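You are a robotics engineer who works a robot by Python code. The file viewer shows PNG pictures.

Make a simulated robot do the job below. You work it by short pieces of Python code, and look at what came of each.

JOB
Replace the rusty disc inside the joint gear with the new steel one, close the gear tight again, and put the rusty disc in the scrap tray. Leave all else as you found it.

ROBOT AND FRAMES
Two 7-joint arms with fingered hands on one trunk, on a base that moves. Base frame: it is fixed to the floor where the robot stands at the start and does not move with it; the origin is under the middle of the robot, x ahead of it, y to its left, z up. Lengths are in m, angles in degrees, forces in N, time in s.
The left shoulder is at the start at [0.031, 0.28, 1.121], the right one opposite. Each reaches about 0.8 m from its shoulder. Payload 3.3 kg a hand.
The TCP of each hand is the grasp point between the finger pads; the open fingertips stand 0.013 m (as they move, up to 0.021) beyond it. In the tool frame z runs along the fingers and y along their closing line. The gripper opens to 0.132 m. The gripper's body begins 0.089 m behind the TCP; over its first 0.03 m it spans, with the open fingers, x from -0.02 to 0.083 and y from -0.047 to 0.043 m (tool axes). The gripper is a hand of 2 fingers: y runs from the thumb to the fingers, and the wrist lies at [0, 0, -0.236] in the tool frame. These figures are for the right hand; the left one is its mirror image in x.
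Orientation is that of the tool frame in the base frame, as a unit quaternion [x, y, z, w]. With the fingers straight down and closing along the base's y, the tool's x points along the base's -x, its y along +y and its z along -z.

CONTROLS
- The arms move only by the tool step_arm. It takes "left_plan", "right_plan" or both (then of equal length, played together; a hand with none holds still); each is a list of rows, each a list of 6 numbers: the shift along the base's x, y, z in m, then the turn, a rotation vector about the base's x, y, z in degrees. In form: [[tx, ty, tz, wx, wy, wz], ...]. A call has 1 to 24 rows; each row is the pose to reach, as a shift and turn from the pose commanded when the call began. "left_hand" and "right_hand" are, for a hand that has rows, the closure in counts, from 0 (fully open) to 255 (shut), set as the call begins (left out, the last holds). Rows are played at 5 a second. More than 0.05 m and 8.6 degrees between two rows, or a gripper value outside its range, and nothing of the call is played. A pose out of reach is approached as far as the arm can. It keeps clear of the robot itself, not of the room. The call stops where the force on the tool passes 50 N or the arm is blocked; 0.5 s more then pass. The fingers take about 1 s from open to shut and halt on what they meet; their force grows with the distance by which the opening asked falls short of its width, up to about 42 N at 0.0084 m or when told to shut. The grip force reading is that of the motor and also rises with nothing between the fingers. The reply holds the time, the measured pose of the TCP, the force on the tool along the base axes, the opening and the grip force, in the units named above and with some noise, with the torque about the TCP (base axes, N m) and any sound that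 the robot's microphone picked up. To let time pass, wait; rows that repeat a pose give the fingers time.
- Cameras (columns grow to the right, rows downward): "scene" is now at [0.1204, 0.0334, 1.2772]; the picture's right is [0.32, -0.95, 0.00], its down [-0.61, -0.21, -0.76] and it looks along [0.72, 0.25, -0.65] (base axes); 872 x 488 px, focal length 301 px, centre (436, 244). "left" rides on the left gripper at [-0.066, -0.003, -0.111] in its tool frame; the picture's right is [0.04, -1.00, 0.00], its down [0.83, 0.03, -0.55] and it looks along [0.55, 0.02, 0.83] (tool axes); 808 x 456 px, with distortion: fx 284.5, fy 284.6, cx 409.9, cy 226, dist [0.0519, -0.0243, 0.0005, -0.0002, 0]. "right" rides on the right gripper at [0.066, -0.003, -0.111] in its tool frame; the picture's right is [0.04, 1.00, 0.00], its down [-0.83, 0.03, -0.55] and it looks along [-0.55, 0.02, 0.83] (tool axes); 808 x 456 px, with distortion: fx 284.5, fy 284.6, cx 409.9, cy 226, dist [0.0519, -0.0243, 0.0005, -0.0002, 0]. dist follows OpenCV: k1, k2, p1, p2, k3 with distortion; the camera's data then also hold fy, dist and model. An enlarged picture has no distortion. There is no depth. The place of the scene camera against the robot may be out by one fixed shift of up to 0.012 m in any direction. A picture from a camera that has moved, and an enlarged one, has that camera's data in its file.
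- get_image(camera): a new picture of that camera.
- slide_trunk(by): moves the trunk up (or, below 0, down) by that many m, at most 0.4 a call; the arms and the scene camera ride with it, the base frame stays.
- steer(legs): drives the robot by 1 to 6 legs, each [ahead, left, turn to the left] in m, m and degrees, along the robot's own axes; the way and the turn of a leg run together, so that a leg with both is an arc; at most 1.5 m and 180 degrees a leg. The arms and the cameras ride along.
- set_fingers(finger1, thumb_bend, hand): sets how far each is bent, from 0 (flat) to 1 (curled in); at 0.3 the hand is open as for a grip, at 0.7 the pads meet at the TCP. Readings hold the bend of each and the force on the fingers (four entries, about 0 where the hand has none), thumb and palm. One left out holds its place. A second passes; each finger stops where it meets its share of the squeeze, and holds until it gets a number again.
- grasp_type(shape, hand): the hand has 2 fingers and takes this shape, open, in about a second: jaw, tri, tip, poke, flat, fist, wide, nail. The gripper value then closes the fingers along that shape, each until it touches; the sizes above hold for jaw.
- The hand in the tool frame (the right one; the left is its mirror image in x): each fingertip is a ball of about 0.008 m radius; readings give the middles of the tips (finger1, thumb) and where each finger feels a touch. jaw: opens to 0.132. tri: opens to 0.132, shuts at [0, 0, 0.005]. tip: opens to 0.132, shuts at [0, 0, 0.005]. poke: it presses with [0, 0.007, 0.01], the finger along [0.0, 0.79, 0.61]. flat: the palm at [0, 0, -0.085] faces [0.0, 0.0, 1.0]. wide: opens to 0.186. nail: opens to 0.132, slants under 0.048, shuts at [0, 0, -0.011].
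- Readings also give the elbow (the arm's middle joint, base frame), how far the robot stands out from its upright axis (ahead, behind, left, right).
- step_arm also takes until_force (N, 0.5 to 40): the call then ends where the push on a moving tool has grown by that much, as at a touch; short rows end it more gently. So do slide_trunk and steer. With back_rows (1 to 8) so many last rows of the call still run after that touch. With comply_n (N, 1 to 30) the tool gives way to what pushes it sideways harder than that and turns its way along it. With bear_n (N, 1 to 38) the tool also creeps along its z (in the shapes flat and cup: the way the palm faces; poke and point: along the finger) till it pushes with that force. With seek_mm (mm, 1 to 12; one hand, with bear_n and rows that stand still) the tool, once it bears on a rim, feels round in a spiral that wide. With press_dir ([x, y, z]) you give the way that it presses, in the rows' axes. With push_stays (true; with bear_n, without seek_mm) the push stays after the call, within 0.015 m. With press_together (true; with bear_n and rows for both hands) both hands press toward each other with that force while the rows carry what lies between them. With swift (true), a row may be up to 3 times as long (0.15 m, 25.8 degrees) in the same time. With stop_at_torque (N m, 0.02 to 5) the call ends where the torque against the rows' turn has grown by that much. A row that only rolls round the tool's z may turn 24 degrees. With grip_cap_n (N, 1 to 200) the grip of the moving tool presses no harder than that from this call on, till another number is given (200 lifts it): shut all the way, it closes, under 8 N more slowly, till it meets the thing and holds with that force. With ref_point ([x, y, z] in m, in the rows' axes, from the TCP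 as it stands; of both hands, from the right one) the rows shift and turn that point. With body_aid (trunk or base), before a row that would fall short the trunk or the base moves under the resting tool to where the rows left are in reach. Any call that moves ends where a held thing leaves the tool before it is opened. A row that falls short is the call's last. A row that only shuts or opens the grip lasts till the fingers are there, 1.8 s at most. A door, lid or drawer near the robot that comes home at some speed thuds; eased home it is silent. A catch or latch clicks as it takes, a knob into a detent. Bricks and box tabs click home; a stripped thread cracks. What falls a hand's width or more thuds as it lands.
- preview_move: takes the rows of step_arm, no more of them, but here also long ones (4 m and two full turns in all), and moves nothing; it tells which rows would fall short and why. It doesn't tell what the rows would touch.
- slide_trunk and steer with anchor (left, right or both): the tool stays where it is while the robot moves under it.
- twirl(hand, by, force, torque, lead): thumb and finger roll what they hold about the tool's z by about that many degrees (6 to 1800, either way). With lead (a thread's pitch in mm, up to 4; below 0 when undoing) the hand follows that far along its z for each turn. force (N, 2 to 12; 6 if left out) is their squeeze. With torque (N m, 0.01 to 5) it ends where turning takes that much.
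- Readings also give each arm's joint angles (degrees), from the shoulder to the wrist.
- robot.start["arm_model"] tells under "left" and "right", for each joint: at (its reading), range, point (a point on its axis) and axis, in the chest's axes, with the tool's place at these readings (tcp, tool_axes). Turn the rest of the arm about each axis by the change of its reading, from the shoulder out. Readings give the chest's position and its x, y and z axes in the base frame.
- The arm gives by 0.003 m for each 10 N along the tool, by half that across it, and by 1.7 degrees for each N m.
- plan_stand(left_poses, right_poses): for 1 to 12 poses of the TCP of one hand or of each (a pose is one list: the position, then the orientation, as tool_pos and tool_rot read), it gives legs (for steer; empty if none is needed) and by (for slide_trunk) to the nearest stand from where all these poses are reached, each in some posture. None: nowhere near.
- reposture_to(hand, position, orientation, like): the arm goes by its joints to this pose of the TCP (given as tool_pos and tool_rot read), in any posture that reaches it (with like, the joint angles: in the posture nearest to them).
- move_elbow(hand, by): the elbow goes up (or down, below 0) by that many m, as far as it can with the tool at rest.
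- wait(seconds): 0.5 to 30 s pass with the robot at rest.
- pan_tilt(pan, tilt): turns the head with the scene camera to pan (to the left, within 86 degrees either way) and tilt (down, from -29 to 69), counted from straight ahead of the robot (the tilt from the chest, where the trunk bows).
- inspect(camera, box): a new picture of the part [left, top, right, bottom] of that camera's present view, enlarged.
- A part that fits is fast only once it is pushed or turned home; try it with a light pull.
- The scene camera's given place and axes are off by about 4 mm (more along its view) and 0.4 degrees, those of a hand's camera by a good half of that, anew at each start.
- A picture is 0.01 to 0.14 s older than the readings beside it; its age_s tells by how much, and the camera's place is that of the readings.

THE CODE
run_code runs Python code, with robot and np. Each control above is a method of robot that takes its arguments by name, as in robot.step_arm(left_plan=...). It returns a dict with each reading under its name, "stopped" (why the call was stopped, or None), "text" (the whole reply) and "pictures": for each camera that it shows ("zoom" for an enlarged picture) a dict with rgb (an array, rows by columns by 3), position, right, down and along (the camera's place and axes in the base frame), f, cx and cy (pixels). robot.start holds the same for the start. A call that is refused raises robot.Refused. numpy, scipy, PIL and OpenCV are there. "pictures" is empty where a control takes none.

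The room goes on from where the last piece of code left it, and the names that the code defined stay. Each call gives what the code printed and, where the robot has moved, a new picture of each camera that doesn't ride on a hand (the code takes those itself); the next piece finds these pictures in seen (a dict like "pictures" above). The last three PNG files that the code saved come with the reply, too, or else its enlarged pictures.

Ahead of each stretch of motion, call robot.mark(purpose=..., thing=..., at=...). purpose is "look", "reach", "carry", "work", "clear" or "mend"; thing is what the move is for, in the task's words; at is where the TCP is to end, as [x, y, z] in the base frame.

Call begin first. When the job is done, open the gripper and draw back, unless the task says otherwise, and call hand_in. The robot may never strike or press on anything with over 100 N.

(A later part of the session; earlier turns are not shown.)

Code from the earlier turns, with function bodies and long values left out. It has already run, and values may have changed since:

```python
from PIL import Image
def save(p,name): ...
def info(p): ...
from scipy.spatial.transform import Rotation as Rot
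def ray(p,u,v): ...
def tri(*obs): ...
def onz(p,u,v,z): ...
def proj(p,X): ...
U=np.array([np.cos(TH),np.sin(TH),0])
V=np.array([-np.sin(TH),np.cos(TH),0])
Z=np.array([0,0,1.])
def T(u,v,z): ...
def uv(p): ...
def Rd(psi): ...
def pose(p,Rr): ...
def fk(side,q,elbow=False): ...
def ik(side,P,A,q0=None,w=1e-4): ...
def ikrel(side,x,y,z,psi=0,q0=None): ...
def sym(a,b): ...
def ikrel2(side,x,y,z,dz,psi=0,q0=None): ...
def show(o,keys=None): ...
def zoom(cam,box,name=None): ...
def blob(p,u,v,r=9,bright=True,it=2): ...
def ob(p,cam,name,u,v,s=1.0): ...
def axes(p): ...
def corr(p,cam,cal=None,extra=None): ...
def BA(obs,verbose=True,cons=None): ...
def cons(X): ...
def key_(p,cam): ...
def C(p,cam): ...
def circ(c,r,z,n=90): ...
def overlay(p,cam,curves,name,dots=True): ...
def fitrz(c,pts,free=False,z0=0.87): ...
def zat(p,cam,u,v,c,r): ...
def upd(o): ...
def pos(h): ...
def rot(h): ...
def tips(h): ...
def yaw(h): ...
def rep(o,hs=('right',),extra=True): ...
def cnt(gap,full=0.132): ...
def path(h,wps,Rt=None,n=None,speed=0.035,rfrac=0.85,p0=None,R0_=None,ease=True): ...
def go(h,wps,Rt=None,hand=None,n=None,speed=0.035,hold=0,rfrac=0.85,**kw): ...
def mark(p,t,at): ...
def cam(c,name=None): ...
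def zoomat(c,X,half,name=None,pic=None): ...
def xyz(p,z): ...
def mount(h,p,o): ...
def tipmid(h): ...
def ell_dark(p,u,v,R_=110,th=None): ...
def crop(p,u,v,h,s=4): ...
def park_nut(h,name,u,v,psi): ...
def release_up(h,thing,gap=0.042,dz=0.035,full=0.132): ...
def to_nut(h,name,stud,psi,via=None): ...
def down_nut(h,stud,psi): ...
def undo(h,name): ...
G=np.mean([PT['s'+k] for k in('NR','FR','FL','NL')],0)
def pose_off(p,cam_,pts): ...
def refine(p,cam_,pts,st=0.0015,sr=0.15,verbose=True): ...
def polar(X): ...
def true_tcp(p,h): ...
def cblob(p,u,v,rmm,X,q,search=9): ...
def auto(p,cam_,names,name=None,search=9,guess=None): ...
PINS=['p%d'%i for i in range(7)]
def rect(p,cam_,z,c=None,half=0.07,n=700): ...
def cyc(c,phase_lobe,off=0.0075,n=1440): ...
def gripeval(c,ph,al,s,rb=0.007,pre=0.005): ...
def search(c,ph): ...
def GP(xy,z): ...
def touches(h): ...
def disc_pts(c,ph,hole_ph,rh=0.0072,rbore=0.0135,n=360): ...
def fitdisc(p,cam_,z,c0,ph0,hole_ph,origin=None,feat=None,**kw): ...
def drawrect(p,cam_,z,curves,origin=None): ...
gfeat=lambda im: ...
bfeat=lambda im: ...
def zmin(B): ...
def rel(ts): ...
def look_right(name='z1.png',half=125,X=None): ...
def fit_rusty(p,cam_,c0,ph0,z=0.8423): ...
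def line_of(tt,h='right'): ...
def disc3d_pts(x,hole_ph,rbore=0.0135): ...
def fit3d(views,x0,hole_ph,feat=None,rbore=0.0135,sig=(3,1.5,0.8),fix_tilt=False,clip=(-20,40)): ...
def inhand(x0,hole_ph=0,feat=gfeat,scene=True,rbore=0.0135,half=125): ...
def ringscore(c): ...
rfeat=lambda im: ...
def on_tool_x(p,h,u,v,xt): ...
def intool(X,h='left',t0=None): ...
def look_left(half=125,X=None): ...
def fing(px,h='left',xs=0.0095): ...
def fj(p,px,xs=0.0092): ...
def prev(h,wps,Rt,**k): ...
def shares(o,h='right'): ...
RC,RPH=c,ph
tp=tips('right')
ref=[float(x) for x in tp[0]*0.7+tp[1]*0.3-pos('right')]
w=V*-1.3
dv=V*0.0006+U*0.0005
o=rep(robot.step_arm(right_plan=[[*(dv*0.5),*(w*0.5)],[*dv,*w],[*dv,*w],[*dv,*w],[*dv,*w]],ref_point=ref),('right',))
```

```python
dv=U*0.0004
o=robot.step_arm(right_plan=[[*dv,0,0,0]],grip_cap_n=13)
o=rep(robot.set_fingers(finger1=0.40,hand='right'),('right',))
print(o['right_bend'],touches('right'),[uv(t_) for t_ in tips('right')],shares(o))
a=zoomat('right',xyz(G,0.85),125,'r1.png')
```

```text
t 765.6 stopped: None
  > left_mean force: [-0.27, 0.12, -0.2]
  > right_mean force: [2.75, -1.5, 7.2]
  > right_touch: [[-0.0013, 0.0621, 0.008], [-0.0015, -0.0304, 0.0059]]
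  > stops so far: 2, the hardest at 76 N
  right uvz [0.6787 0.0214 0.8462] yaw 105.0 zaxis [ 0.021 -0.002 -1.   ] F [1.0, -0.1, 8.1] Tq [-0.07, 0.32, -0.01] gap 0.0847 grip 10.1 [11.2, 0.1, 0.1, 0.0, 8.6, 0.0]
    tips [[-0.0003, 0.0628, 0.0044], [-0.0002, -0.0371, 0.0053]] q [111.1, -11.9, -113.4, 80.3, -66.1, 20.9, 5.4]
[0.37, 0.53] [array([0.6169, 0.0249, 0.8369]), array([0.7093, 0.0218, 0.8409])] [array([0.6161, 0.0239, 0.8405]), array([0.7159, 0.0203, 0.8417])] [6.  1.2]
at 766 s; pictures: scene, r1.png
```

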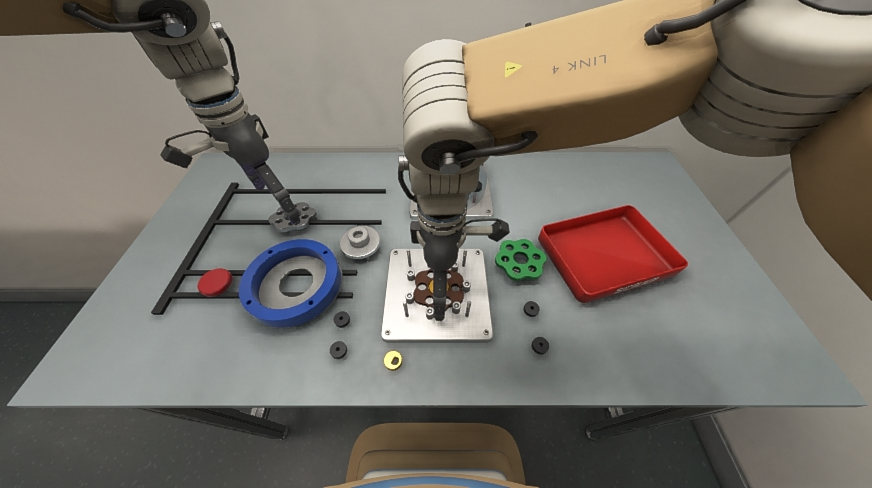

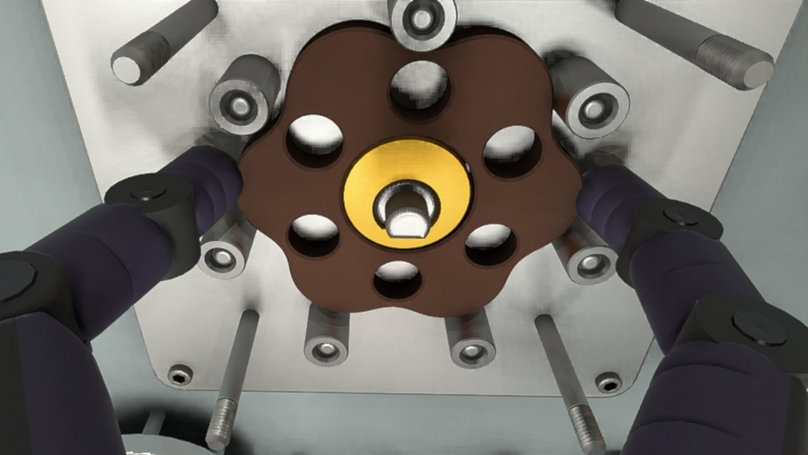

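```python
tp=tips('right');ref=[float(x) for x in tp[0]-pos('right')]
w=V*0.85
o=rep(robot.step_arm(right_plan=[[0,0,0,*(w*0.6)],[0,0,0,*w],[0,0,0,*w],[0,0,0,*w]],ref_point=ref),('right',))
print(o['right_bend'],touches('right'),[uv(t_) for t_ in tips('right')],shares(o))
a=zoomat('right',xyz(G,0.85),125,'r1.png')
```

```text
t 766.5 stopped: None
  > left_mean force: [0.11, -0.14, 0.22]
  > right_mean force: [0.49, -2.13, 8.15]
  > right_touch: [[-0.0005, 0.0622, 0.0083], [-0.0011, -0.0321, 0.0071]]
  > right joints allow a turn about the tool's z of: [170.0, -80.0]
  > stops so far: 2, the hardest at 76 N
  right uvz [0.6791 0.0214 0.8458] yaw 104.9 zaxis [ 0.015 -0.004 -1.   ] F [0.6, -2.4, 9.0] Tq [-0.05, 0.19, -0.01] gap 0.0846 grip 11.0 [12.5, 0.0, 0.0, 0.0, 9.1, 0.0]
    tips [[-0.0003, 0.0628, 0.0044], [-0.0002, -0.0371, 0.0053]] q [110.9, -12.1, -113.6, 79.5, -66.1, 21.5, 4.9]
[0.37, 0.53] [array([0.6171, 0.0242, 0.8366]), array([0.7113, 0.0213, 0.8392])] [array([0.6165, 0.024 , 0.8404]), array([0.7163, 0.0202, 0.8411])] [5.  3.2]
at 767 s; pictures: scene, r1.png
```

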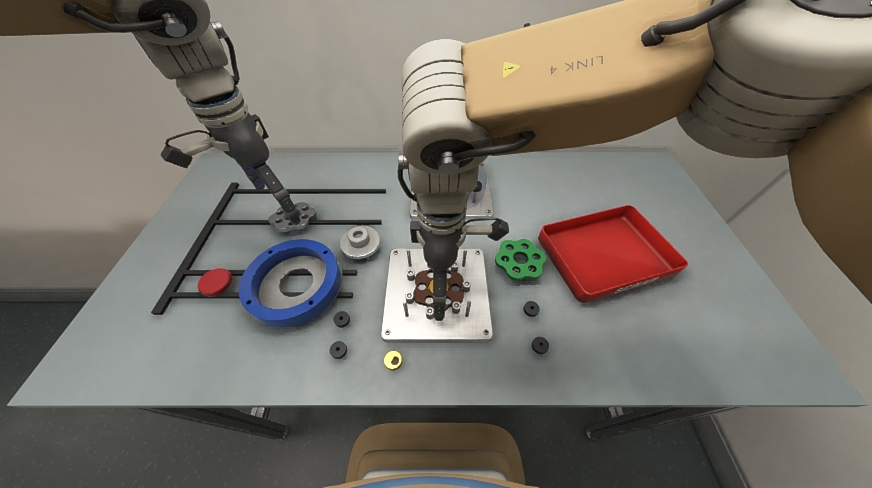

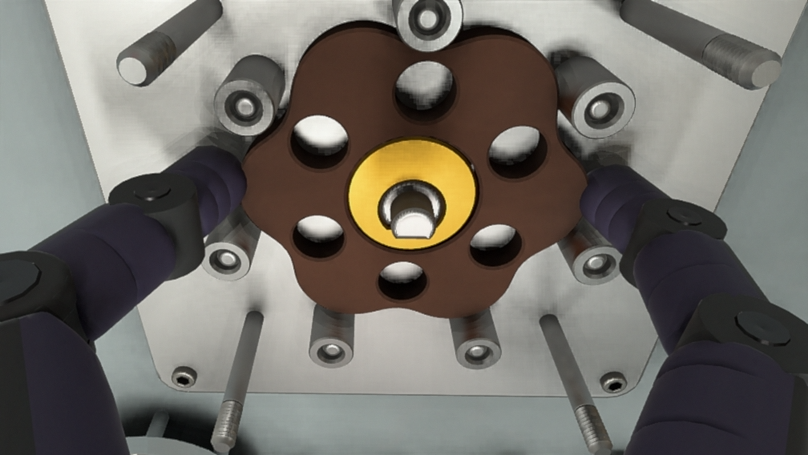

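```python
mark('carry','rusty disc',T(0.762,-0.284,0.84))
dv=V*-0.0007
o=rep(robot.step_arm(right_plan=[[*(dv*min(1,z/0.004)+Z*z),0,0,0] for z in (0.002,0.0045,0.007,0.008,0.008,0.008)]),('right',))
print(o['right_bend'],touches('right'),[uv(t_) for t_ in tips('right')],shares(o))
zl=zoomat('left',xyz(G,0.84),55,'a2.png')
a=zoomat('right',xyz(G,0.85),125,'r1.png')
```

```text
t 768.2 stopped: None
  > left_mean force: [-0.26, -0.22, 0.0]
  > right_mean force: [-2.3, -0.96, 2.97]
  > right_touch: [[-0.0003, 0.0559, 0.0107], [-0.0009, -0.0299, 0.0122]]
  > right joints allow a turn about the tool's z of: [170.0, -90.0]
  > stops so far: 2, the hardest at 76 N
  right uvz [0.6785 0.0204 0.8518] yaw 105.1 zaxis [ 0.02  -0.003 -1.   ] F [-0.8, 0.5, 5.1] Tq [-0.05, 0.13, 0.03] gap 0.072 grip 3.4 [3.8, 0.0, 0.0, 0.1, 2.8, 0.0]
    tips [[0.0001, 0.0566, 0.0039], [-0.0002, -0.0291, 0.004]] q [111.8, -11.7, -113.0, 80.4, -66.5, 21.6, 5.2]
[0.4, 0.56] [array([0.6229, 0.0225, 0.84  ]), array([0.7087, 0.0203, 0.8402])] [array([0.622 , 0.0222, 0.8468]), array([0.7077, 0.0196, 0.8484])] [2.6 0.3]
at 768 s; pictures: scene, a2.png, r1.png
```

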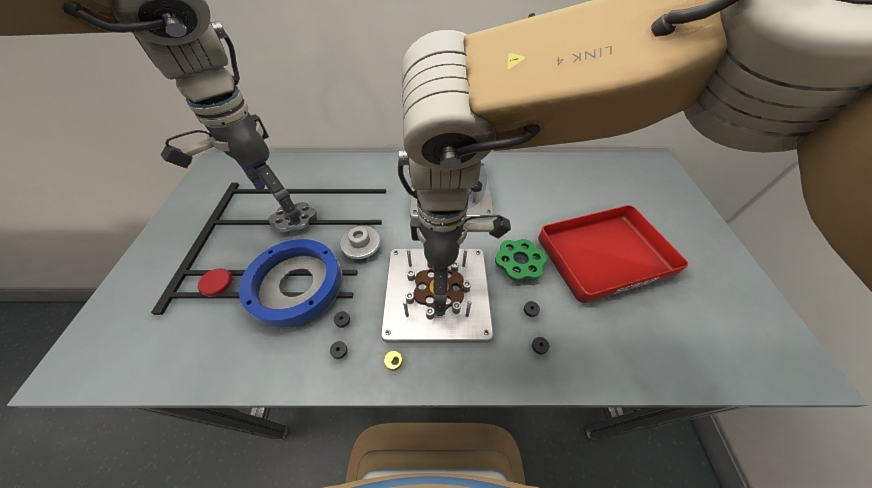

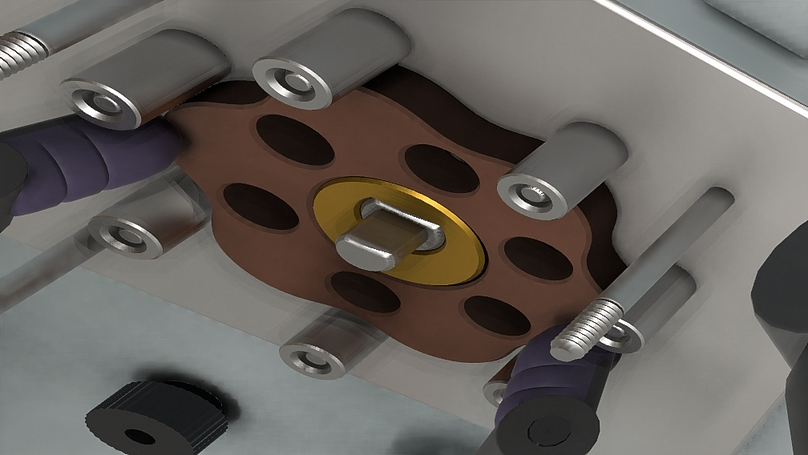

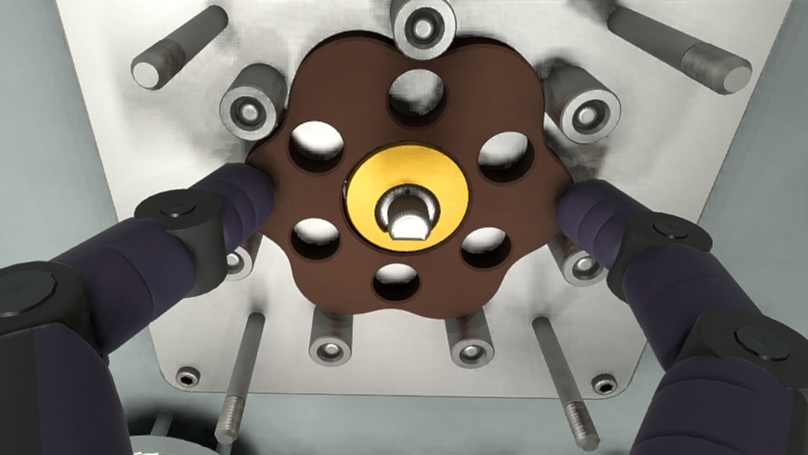

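```python
a,tt=look_right();c,ph=fitdisc(a,'right',0.8435,RC,RPH,30,rbore=0.0167);print(c,ph);RC,RPH=c,ph
tgt=T(0.6663+c[0]-0.0004,0.0262+c[1]-0.0008,0.8478)
mark('mend','rusty disc',xyz(tgt,0.851))
Rt=Rd(17+90+ph+0.5)
p0=pos('right')
o=go('right',[xyz(p0,0.857),xyz(tgt,0.860)],Rt,n=4,hand=cnt(0.0745),hold=1,grip_cap_n=32)
o=go('right',[tgt],Rt,n=6,hold=2,until_force=12)
print(o['right_bend'],touches('right'),[uv(t_) for t_ in tips('right')],shares(o))
a,tt=look_right();save(a,'r1.png')
al,mid,nrm,tp=line_of(tt);print(al,mid,tp)
c,ph=fitdisc(a,'right',0.8435,RC,RPH,30,rbore=0.0167);print(c,ph)
```

```text
refine right [ 0.7 -0.4  0.4] [ 0.17  0.02 -0.04] res 1.32
{'sFR': 1.7, 'p0': 0.6, 'p1': 0.6, 'p2': 1.1, 'p3': 0.9, 'p4': 0.9, 'p5': 0.7, 'p6': 1.1}
true tcp [ 0.013  -0.0058  0.8524]
[ 0.0008 -0.0035] -2.3956734015915213
t 769.3 stopped: None
  > right joints allow a turn about the tool's z of: [170.0, -100.0]
  > stops so far: 2, the hardest at 76 N
  right uvz [0.6671 0.0227 0.8584] yaw 105.0 zaxis [ 0.003 -0.    -1.   ] F [-0.1, 0.9, -0.1] Tq [0.06, 0.0, 0.03] gap 0.0794 grip 0.0 [0.0, 0.0, 0.0, 0.0, 0.0, 0.0]
    tips [[-0.0005, 0.0474, 0.0058], [-0.0001, -0.045, 0.0047]] q [112.6, -11.0, -111.0, 83.0, -67.5, 22.0, 7.0]
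t 771.4 stopped: None
  > left_mean force: [0.08, -0.19, -0.09]
  > right_mean force: [-0.26, -1.17, 10.8]
  > right_touch: [[0.0004, 0.0436, 0.0106], [0.0002, -0.0434, 0.0101]]
  > right joints allow a turn about the tool's z of: [170.0, -100.0]
  > stops so far: 2, the hardest at 76 N
  right uvz [0.6674 0.0211 0.8517] yaw 105.1 zaxis [ 0.     0.003 -1.   ] F [-0.8, -0.8, 10.5] Tq [0.0, 0.03, 0.01] gap 0.0732 grip 7.4 [6.4, 0.1, 0.0, 0.1, 6.3, 0.0]
    tips [[0.0005, 0.0447, 0.0048], [-0.0001, -0.045, 0.0041]] q [111.4, -11.0, -111.7, 82.4, -66.9, 21.4, 6.5]
[0.47, 0.48] [array([0.6238, 0.0221, 0.8411]), array([0.7108, 0.0195, 0.8416])] [array([0.6227, 0.0221, 0.8469]), array([0.7124, 0.0197, 0.8476])] [5.7 5.1]
refine right [-0.2  0.9  0.9] [0.23 0.07 0.  ] res 1.92
{'sFR': 2.1, 'p0': 0.8, 'p1': 1.4, 'p2': 1.1, 'p3': 1.0, 'p4': 0.4, 'p5': 0.9, 'p6': 1.6}
true tcp [ 0.0008 -0.0038  0.8529]
178.49628716121407 [ 0.001 -0.004] [array([-0.0438, -0.0028]), array([ 0.0458, -0.0051])]
[ 0.0006 -0.0036] -2.485347520829821
at 771 s; pictures: scene, r1.png
```

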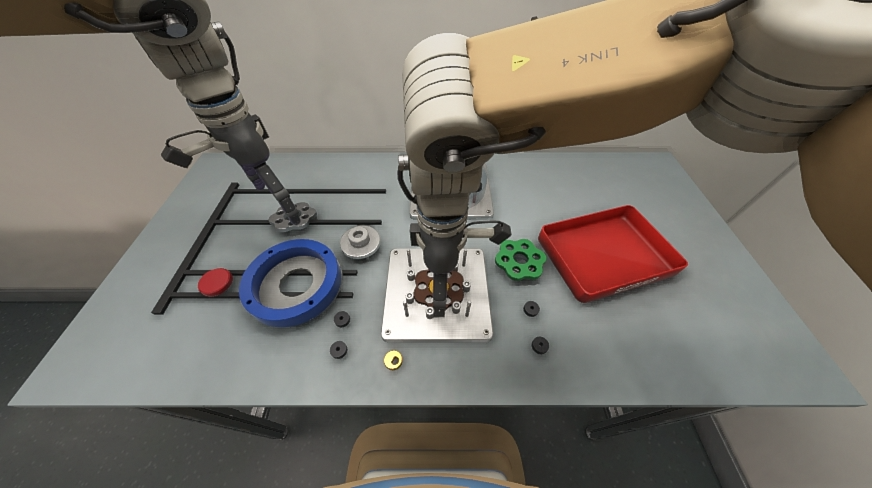

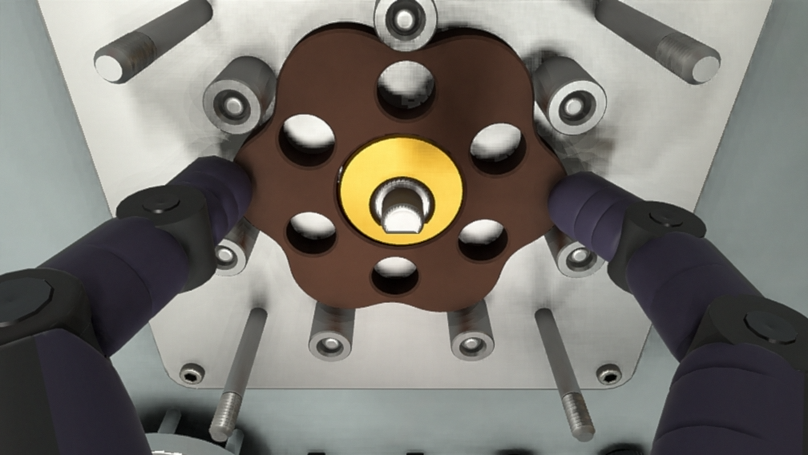

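```python
RC,RPH=c,ph
mark('reach','rusty disc',pos('right'))
dv=U*-0.0016
o=rep(robot.step_arm(right_plan=[[*(dv*0.5),0,0,0]]+[[*dv,0,0,0]]*5,right_hand=cnt(0.054),grip_cap_n=32),('right',))
print(o['right_bend'],touches('right'),[uv(t_) for t_ in tips('right')],shares(o))
a=zoomat('right',xyz(G,0.85),125,'r1.png')
zl=zoomat('left',xyz(G,0.84),55,'a2.png')
```

```text
t 773.0 stopped: None
  > left_mean force: [0.16, -0.3, -0.14]
  > right_mean force: [0.9, -0.47, 11.49]
  > right_touch: [[-0.0028, 0.0433, 0.0129], [-0.0011, -0.0436, 0.0126]]
  > right joints allow a turn about the tool's z of: [170.0, -100.0]
  > stops so far: 2, the hardest at 76 N
  right uvz [0.6663 0.0223 0.8514] yaw 105.1 zaxis [-0.002  0.003 -1.   ] F [0.2, -1.4, 11.7] Tq [-0.04, 0.08, 0.05] gap 0.0662 grip 31.6 [31.6, 0.0, 0.0, 0.0, 31.2, 0.0]
    tips [[0.0003, 0.0434, 0.0056], [0.0002, -0.041, 0.0042]] q [111.4, -11.0, -111.5, 82.4, -67.0, 21.5, 6.5]
[0.49, 0.5] [array([0.6231, 0.0265, 0.8386]), array([0.7099, 0.022 , 0.8387])] [array([0.6229, 0.0234, 0.8459]), array([0.7073, 0.0207, 0.8471])] [6.6 4.9]
at 773 s; pictures: scene, r1.png, a2.png
```

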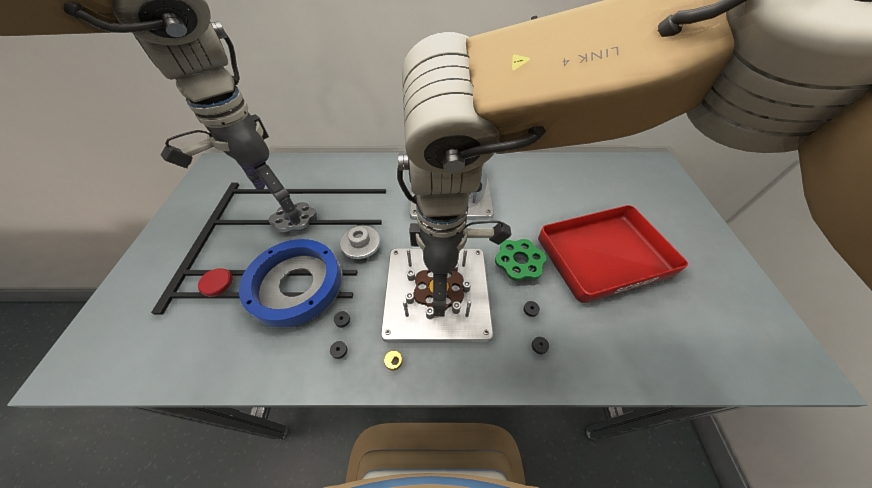

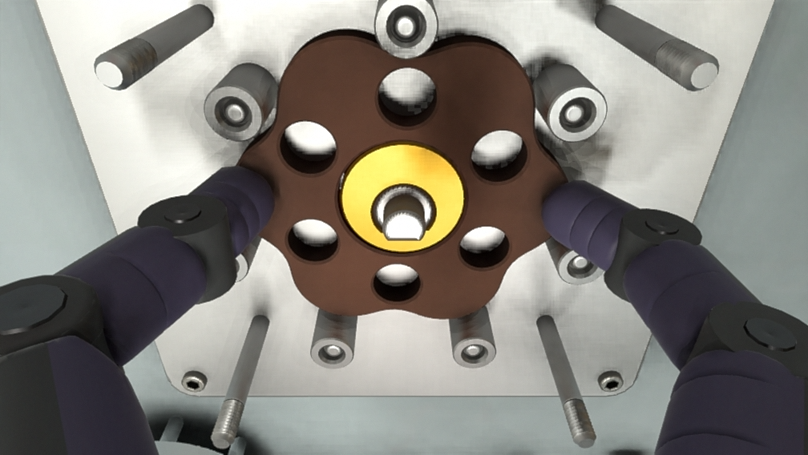

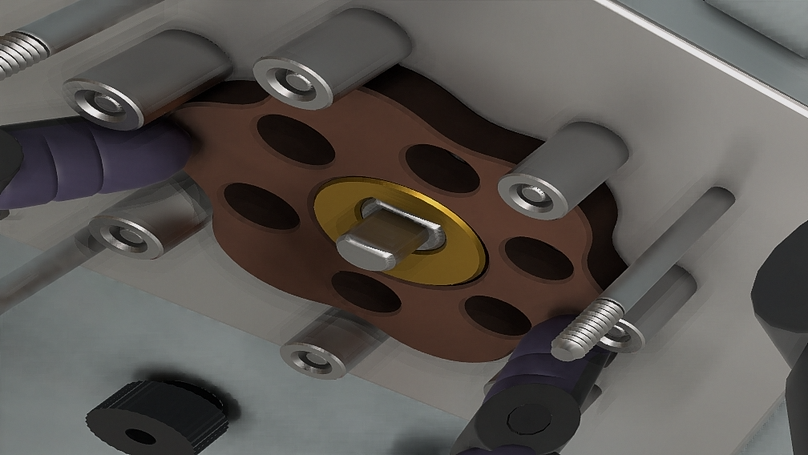

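```python
mark('carry','rusty disc',T(0.75,-0.284,0.845))
o=rep(robot.step_arm(right_plan=[[0,0,z,0,0,0] for z in (0.002,0.0045,0.007,0.009,0.009,0.009)]),('right',))
print(o['right_bend'],touches('right'),[uv(t_) for t_ in tips('right')],shares(o))
zl=zoomat('left',xyz(G,0.84),55,'a2.png')
a=zoomat('right',xyz(G,0.85),125,'r1.png')
```

```text
t 774.3 stopped: None
  > left_mean force: [-0.24, -0.03, -0.23]
  > right_mean force: [0.63, -0.27, -2.51]
  > right_touch: [[-0.0022, 0.0441, 0.0134], [-0.002, -0.0449, 0.0128]]
  > right joints allow a turn about the tool's z of: [170.0, -100.0]
  > stops so far: 2, the hardest at 76 N
  right uvz [0.6656 0.0212 0.857 ] yaw 105.0 zaxis [-0.004  0.002 -1.   ] F [0.9, -0.3, -2.3] Tq [0.0, -0.02, -0.01] gap 0.0667 grip 32.7 [28.3, 0.1, 0.0, 0.0, 29.5, 0.0]
    tips [[-0.0006, 0.0425, 0.0045], [0.0002, -0.041, 0.0042]] q [112.1, -10.8, -110.9, 83.1, -67.5, 21.9, 6.9]
[0.49, 0.5] [array([0.6215, 0.025 , 0.8438]), array([0.7105, 0.0217, 0.844 ])] [array([0.6231, 0.0234, 0.8527]), array([0.7065, 0.0196, 0.8526])] [-1.5 -1. ]
at 774 s; pictures: scene, a2.png, r1.png
```

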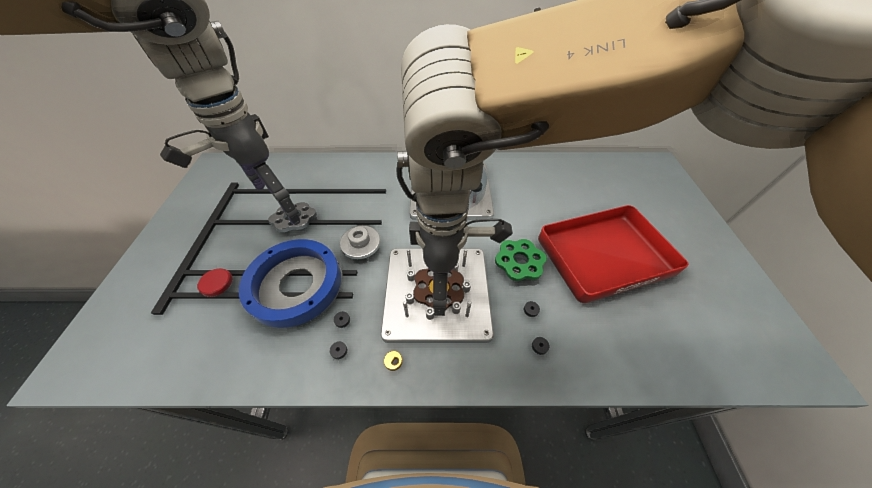

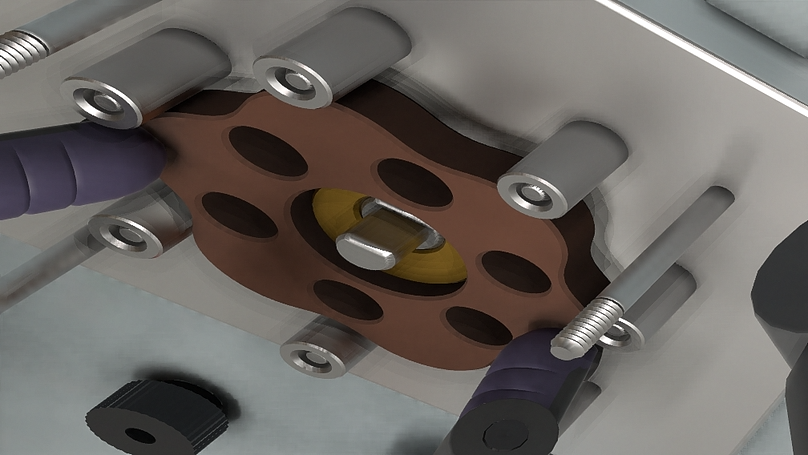

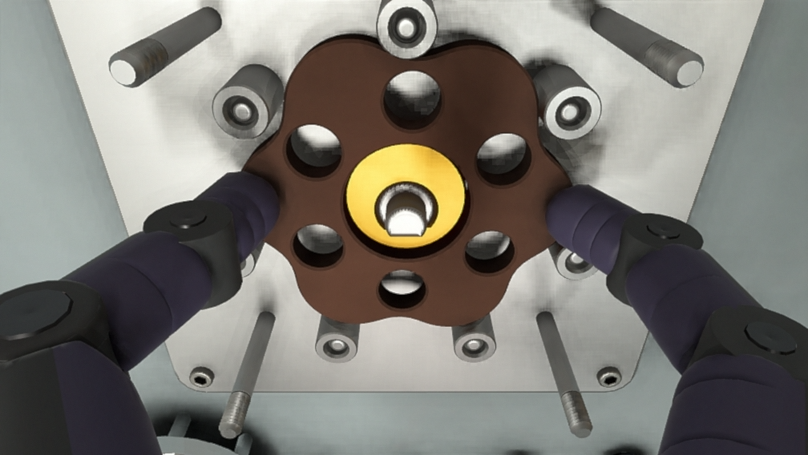

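```python
def held(x0,hole_ph=30,feat=None,rbore=0.0167,name='r1.png',h='right',half=125):
    """disc pose relative to the hand, from the hand camera alone"""
    a=zoomat(h,T(x0[0]/1000,x0[1]/1000,x0[2]/1000-0.004),half)
    x=fit3d([(a,h)],x0,hole_ph,feat=feat,rbore=rbore)
    overlay(a,h,[disc3d_pts(x,hole_ph,rbore)[2][::2]],name)
    print('disc',x.round(2),'rel TCP',(x[:3]-uv(pos(h))*1000).round(2));return x
x1=held([666.5,22.5,848,-2.5,3,0],name='a1.png')
o=rep(robot.step_arm(right_plan=[[0,0,z,0,0,0] for z in (0.003,0.008,0.014,0.021,0.028,0.034)]),('right',))
print(touches('right'),shares(o))
x2=held(x1+[0,0,34,0,0,0])
zl=zoomat('left',xyz(G,0.855),55,'a2.png')
```

```text
disc [665.5   21.49 846.69  -2.32   2.09  -0.17] rel TCP [ -0.09   0.26 -10.31]
t 775.9 stopped: None
  > right_touch: [[-0.0025, 0.0444, 0.0141], [-0.0026, -0.0455, 0.0126]]
  > right joints allow a turn about the tool's z of: [170.0, -110.0]
  > stops so far: 2, the hardest at 76 N
  right uvz [0.6638 0.0212 0.8904] yaw 105.0 zaxis [-0.002  0.003 -1.   ] F [0.5, 0.3, -3.1] Tq [-0.04, 0.04, -0.01] gap 0.0667 grip 32.2 [27.8, 0.1, 0.0, 0.0, 29.0, 0.1]
    tips [[-0.0006, 0.0425, 0.0045], [0.0002, -0.041, 0.0042]] q [116.2, -9.9, -108.1, 83.5, -70.0, 25.6, 6.5]
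[array([0.6195, 0.0253, 0.8764]), array([0.7093, 0.0222, 0.8777])] [-0.9 -2.2]
disc [664.28  20.28 880.93  -2.53   5.55  -0.67] rel TCP [ 0.49 -0.87 -9.47]
at 776 s; pictures: scene, a1.png, r1.png, a2.png
```

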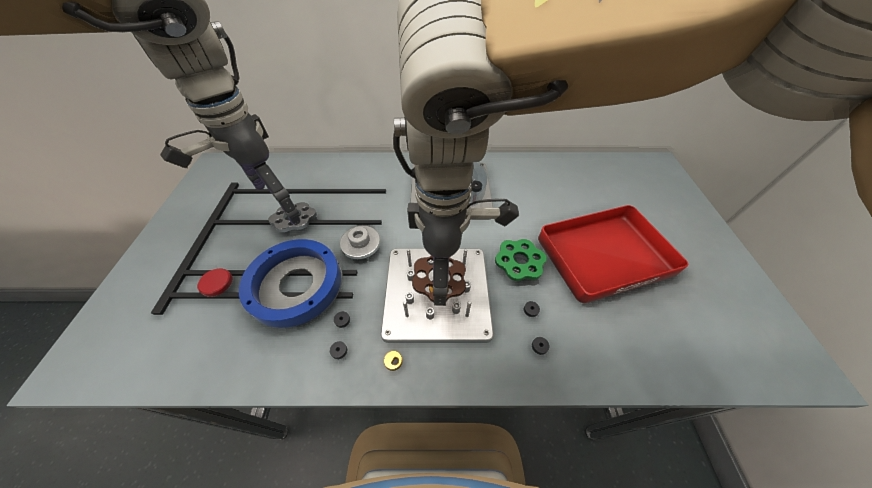

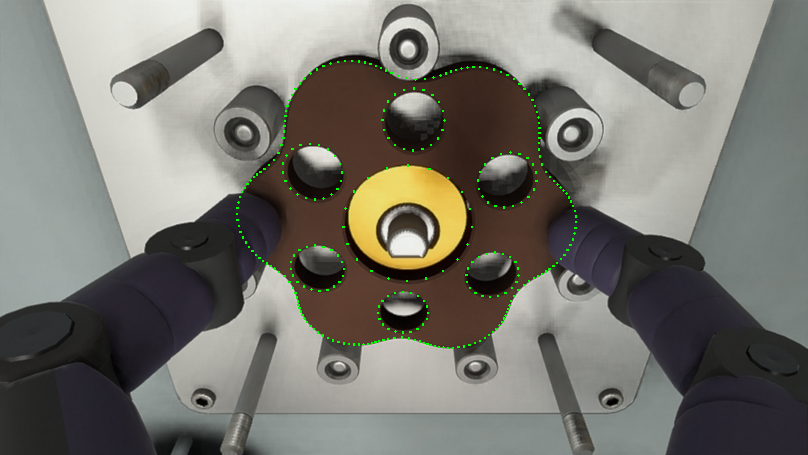

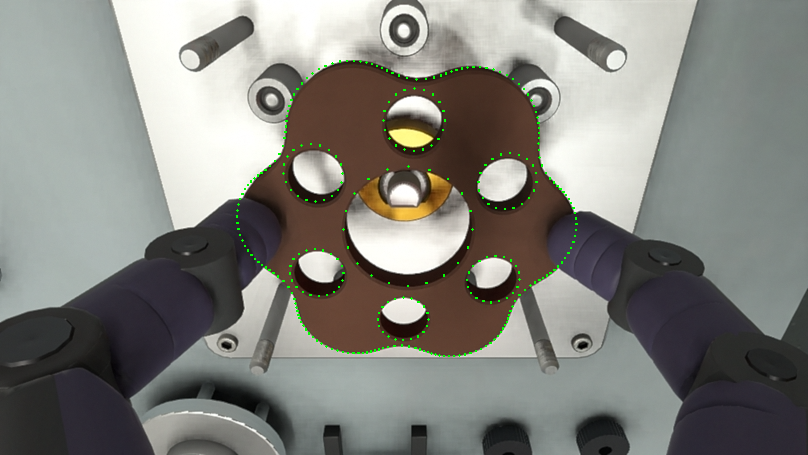

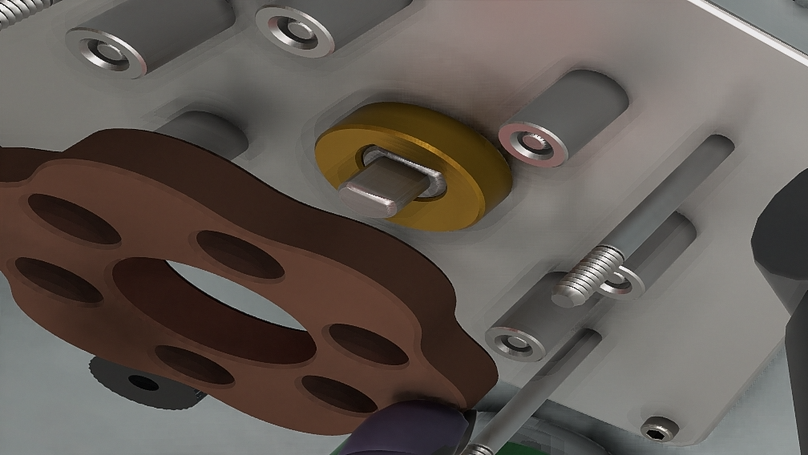

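```python
p0=pos('right');dst=T(0.748,-0.283,0.856)
mark('carry','rusty disc',xyz(dst,0.843))
o=go('right',[xyz(p0+(dst-p0)*0.01,0.905),xyz(p0+(dst-p0)*0.10,0.916),xyz(p0+(dst-p0)*0.45,0.914),xyz(p0+(dst-p0)*0.88,0.893),xyz(dst,0.872),dst],rot('right'),n=18)
if not o['stopped']:
    o=go('right',[xyz(dst,0.838)],rot('right'),n=8,until_force=3.5)
    print(touches('right'))
st=zoomat('scene',T(0.755,-0.282,0.83),70,'a1.png');p=cam('right','r0.png')
```

```text
t 780.5 stopped: None
  > right_touch: [[-0.0024, 0.0443, 0.0142], [-0.0021, -0.045, 0.0134]]
  > right joints allow a turn about the tool's z of: [210.0, -140.0]
  > stops so far: 2, the hardest at 76 N
  right uvz [ 0.7493 -0.2822  0.8563] yaw 105.1 zaxis [-0.002  0.003 -1.   ] F [-0.8, -0.1, -1.9] Tq [-0.01, -0.01, 0.03] gap 0.0667 grip 32.5 [26.6, 0.0, 0.1, 0.1, 27.8, 0.0]
    tips [[-0.0006, 0.0425, 0.0045], [0.0002, -0.041, 0.0042]] q [116.9, 31.5, -128.0, 88.3, -65.5, 21.3, -33.3]
t 782.4 stopped: stopped in row 7 (right hand): the force on the tool changed by as much as was asked; the commanded pose now lies on the row's line, as far along as the tool got
  > right_touch: [[-0.0019, 0.044, 0.0139], [-0.0016, -0.0449, 0.0127]]
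  > right joints allow a turn about the tool's z of: [210.0, -140.0]
  > stops so far: 2, the hardest at 76 N
  > stopped in row 7 (right hand): the force on the tool changed by as much as was asked; the commanded pose now lies on the row's line, as far along as the tool got
  right uvz [ 0.7478 -0.2842  0.846 ] yaw 105.0 zaxis [-0.005  0.004 -1.   ] F [0.9, -0.6, -1.1] Tq [-0.04, 0.06, 0.0] gap 0.0663 grip 31.8 [28.0, 0.1, 0.1, 0.0, 26.9, 0.0]
    tips [[-0.0006, 0.0425, 0.0045], [0.0002, -0.041, 0.0042]] q [115.3, 31.5, -128.2, 88.0, -64.7, 20.3, -33.4]
[array([ 0.7038, -0.2807,  0.8323]), array([ 0.7926, -0.2842,  0.8331])]
at 782 s; pictures: scene, a1.png, r0.png
```

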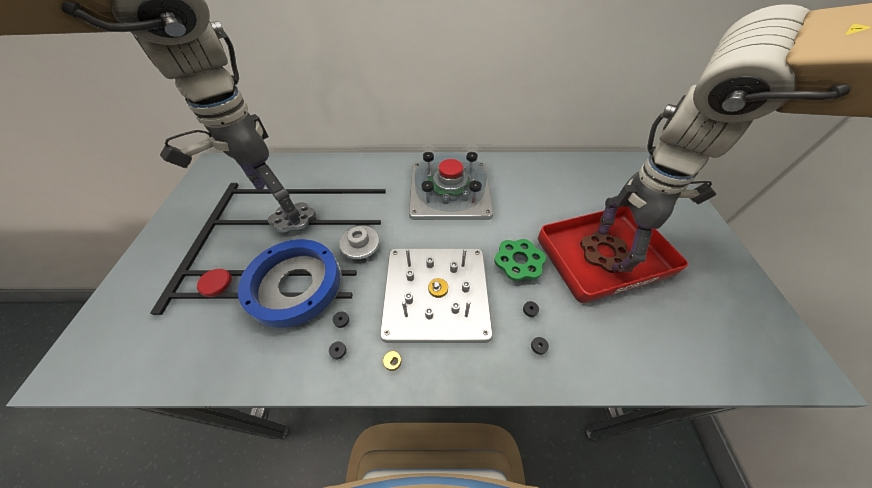

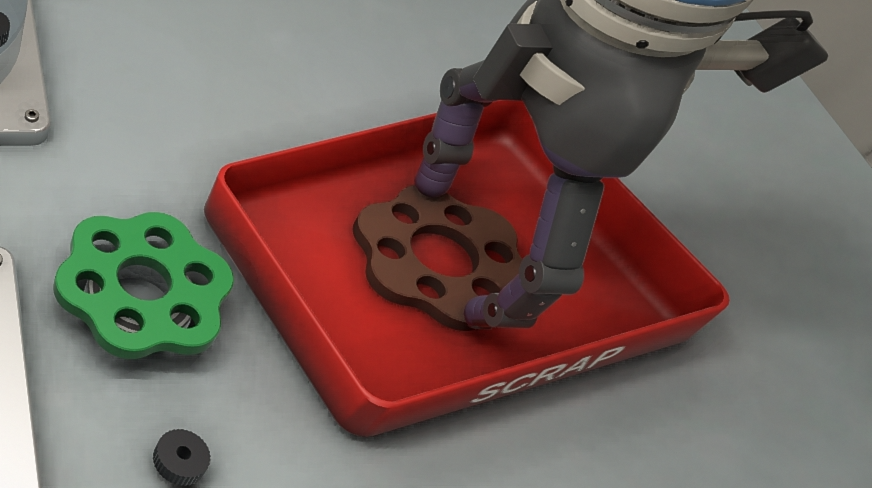

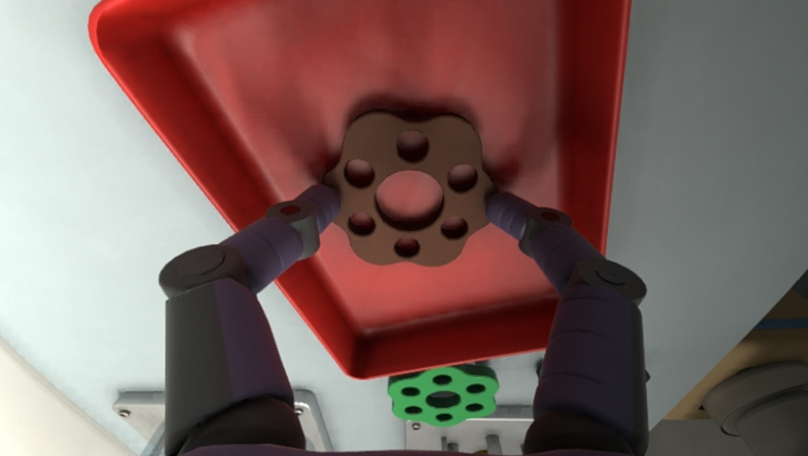

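```python
o=rep(robot.step_arm(right_plan=[[0,0,-0.0015,0,0,0],[0,0,-0.003,0,0,0]]),('right',))
p0=pos('right');hov=T(0.722,-0.185,0.915)
mark('clear','rusty disc',hov)
rows=[[0,0,0,0,0,0]]*2+path('right',[xyz(p0,0.872),xyz(p0+(hov-p0)*0.3,0.902),hov],Rd(90),n=10)
o=rep(robot.step_arm(right_plan=rows,right_hand=cnt(0.098)),('right',))
st=zoomat('scene',T(0.755,-0.282,0.83),70,'a1.png');p=cam('right','r0.png')
gs=zoomat('scene',xyz(G,0.845),42,'s1.png')
```

```text
t 783.2 stopped: None
  > right_touch: [[-0.0018, 0.0432, 0.0134], [-0.0022, -0.0453, 0.0124]]
  > right joints allow a turn about the tool's z of: [210.0, -140.0]
  > stops so far: 2, the hardest at 76 N
  right uvz [ 0.7482 -0.2842  0.8457] yaw 105.0 zaxis [-0.008  0.004 -1.   ] F [-2.6, -1.1, 6.3] Tq [-0.03, 0.14, 0.06] gap 0.0663 grip 32.0 [29.8, 0.0, 0.0, 0.0, 26.2, 0.0]
    tips [[-0.0006, 0.0425, 0.0045], [0.0002, -0.041, 0.0042]] q [113.5, 32.2, -124.8, 86.6, -67.7, 19.2, -35.1]
t 787.5 stopped: None
  > right joints allow a turn about the tool's z of: [170.0, -180.0]
  > stops so far: 2, the hardest at 76 N
  right uvz [ 0.7213 -0.1827  0.9097] yaw 90.2 zaxis [ 0.005 -0.004 -1.   ] F [-0.5, 0.0, -0.8] Tq [0.01, 0.03, 0.03] gap 0.0972 grip 0.0 [0.1, 0.1, 0.0, 0.0, 0.0, 0.0]
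    tips [[0.0004, 0.057, 0.0052], [-0.0001, -0.0576, 0.0044]] q [121.6, 21.8, -117.9, 96.1, -70.9, 24.4, -1.0]
at 787 s; pictures: scene, a1.png, r0.png, s1.png
```

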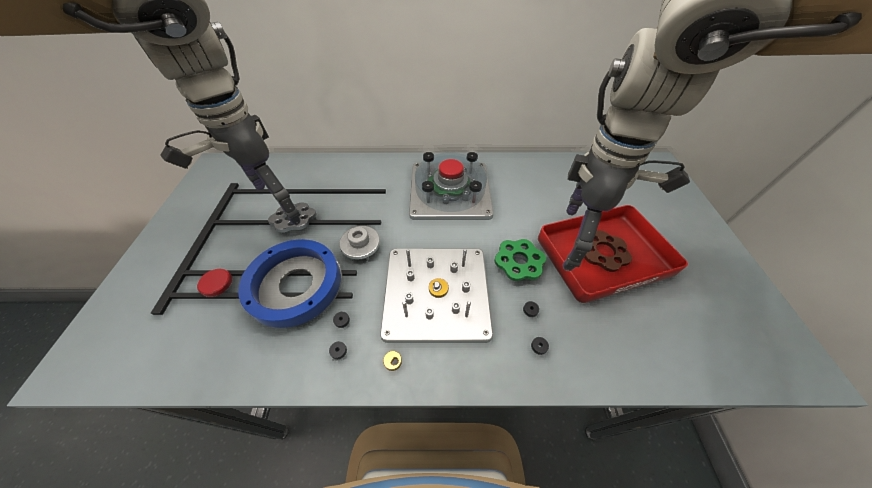

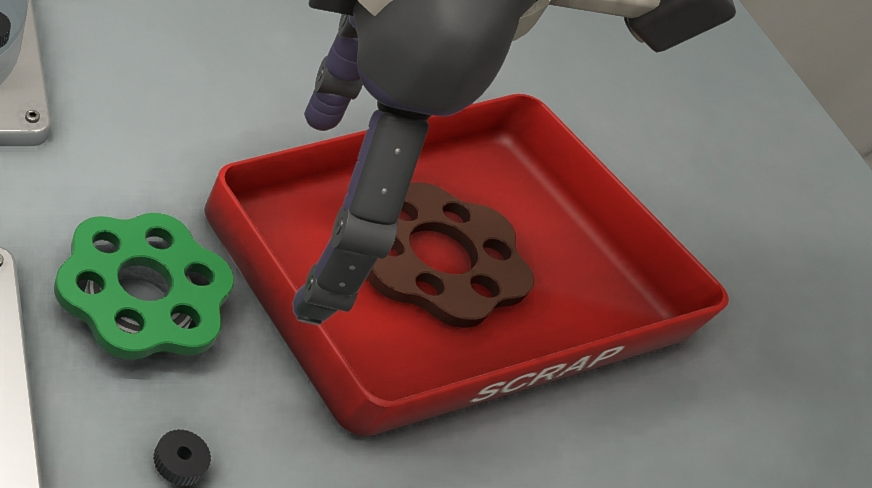

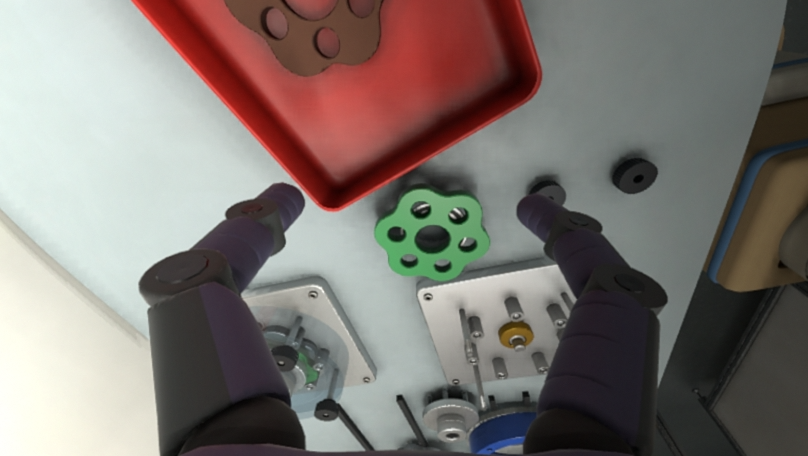

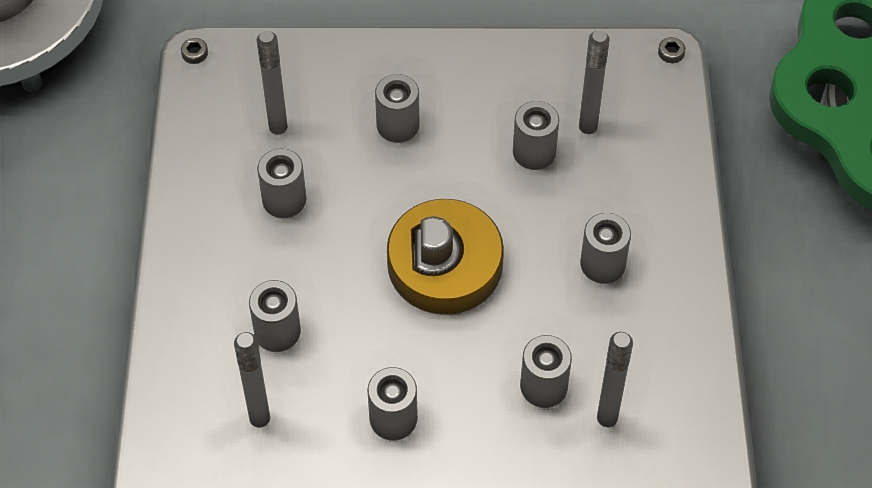

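```python
auto(gs,'scene',['sNR','sNL','sFR','sFL']+PINS,search=12)
Image.fromarray(drawrect(gs,'scene',0.8426,[np.c_[np.cos(np.linspace(0,6.3,90)),np.sin(np.linspace(0,6.3,90))]*0.016+[0,-0.0035]])).save('a3.png')
ND=T(0.830,0.314,0.8365)
n_l=zoomat('left',ND,75);n_s=zoomat('scene',ND,24)
best=None
for ph0 in (47,):
    x=fit3d([(n_l,'left'),(n_s,'scene')],[830,314,836.5,ph0,0,8.5],30,rbore=0.0167);print(x)
    xl=fit3d([(n_l,'left')],x,30,rbore=0.0167);print('left only',xl)
overlay(n_l,'left',[disc3d_pts(xl,30,0.0167)[2][::2]],'a1.png');overlay(n_s,'scene',[disc3d_pts(x,30,0.0167)[2][::2]],'a2.png')
```

```text
refine scene [-0.5  0.1  0.4] [-0.   -0.1  -0.04] res 1.68
{'sNR': 0.8, 'sNL': 2.0, 'p0': 0.5, 'p1': 0.1, 'p2': 0.3, 'p3': 0.4, 'p4': 0.6, 'p5': 0.8, 'p6': 0.6}
[828.1868 313.5945 837.2493  47.244    0.8358  10.4158]
left only [828.5297 313.3458 835.4511  46.8196  -0.1253  10.6974]
at 787 s; pictures: a3.png, a1.png, a2.png
```

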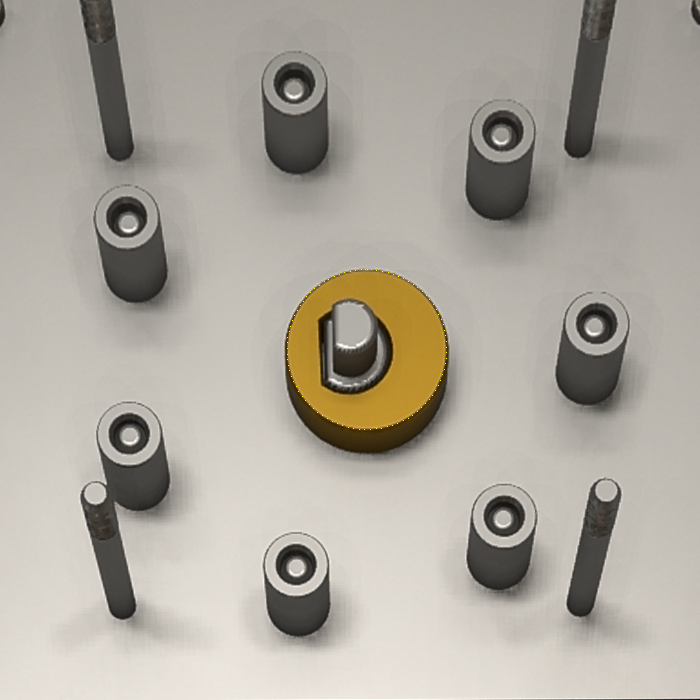

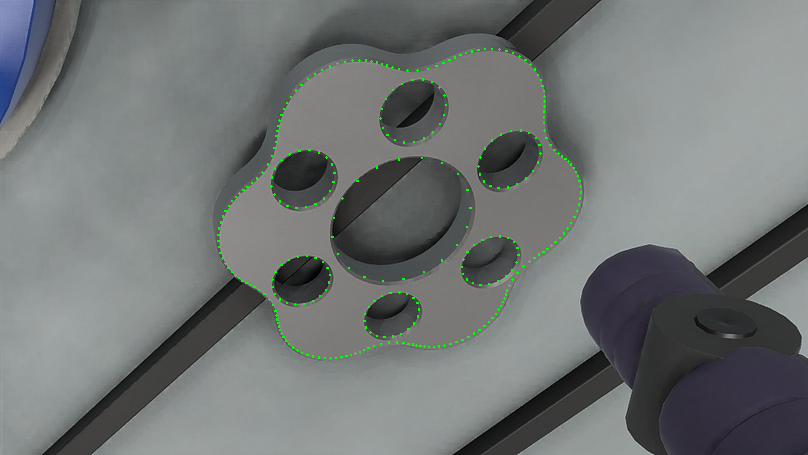

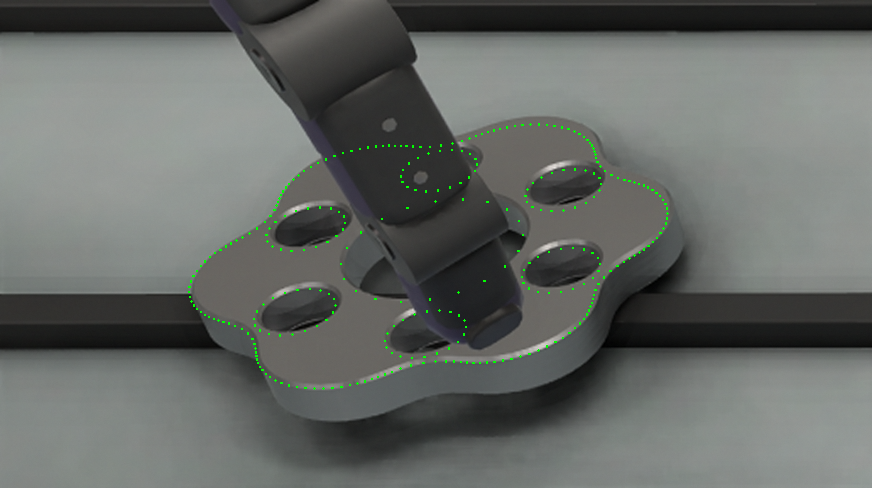

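```python
NDc=T(0.8285,0.3134,0.837);tilt=9.3
Rn=Rot.from_rotvec(V*tilt,degrees=True);nN=Rn.apply(Z);print(uv(nN))
a47=U*np.cos(np.radians(47))+V*np.sin(np.radians(47));b47=np.cross(Z,a47)
Rfull=Rn*Rd(154);Rpart=Rot.from_rotvec(b47*6.4,degrees=True)*Rd(154)
g=NDc+nN*0.0025
for nm,R_ in[('full',Rfull),('part',Rpart),('vert',Rd(154))]:
    print(nm);prev('left',[g+Z*0.035,g],R_,n=6)
```

```text
[ 0.1616 -0.      0.9869]
full
left hand would fall short: row 3, 4, 5, 6 (row 3: joint 3 at its end (1 is at the shoulder); short by 0.01 m and 1.0 degrees; another posture of the arm reaches the last pose; with body_aid the robot looks for a place from which the rows are in reach)
left fingertips at the last pose, as now bent (base frame): [[0.675, 0.489, 0.841], [0.726, 0.595, 0.829]]
part
left hand would fall short: row 5, 6 (row 5: joint 3 at its end (1 is at the shoulder); short by 0.009 m and 1.0 degrees; another posture of the arm reaches the last pose; with body_aid the robot looks for a place from which the rows are in reach)
left fingertips at the last pose, as now bent (base frame): [[0.676, 0.489, 0.841], [0.727, 0.594, 0.829]]
vert
every row is in reach
left fingertips at the last pose, as now bent (base frame): [[0.676, 0.489, 0.834], [0.727, 0.595, 0.835]]
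at 787 s; pictures: scene
```

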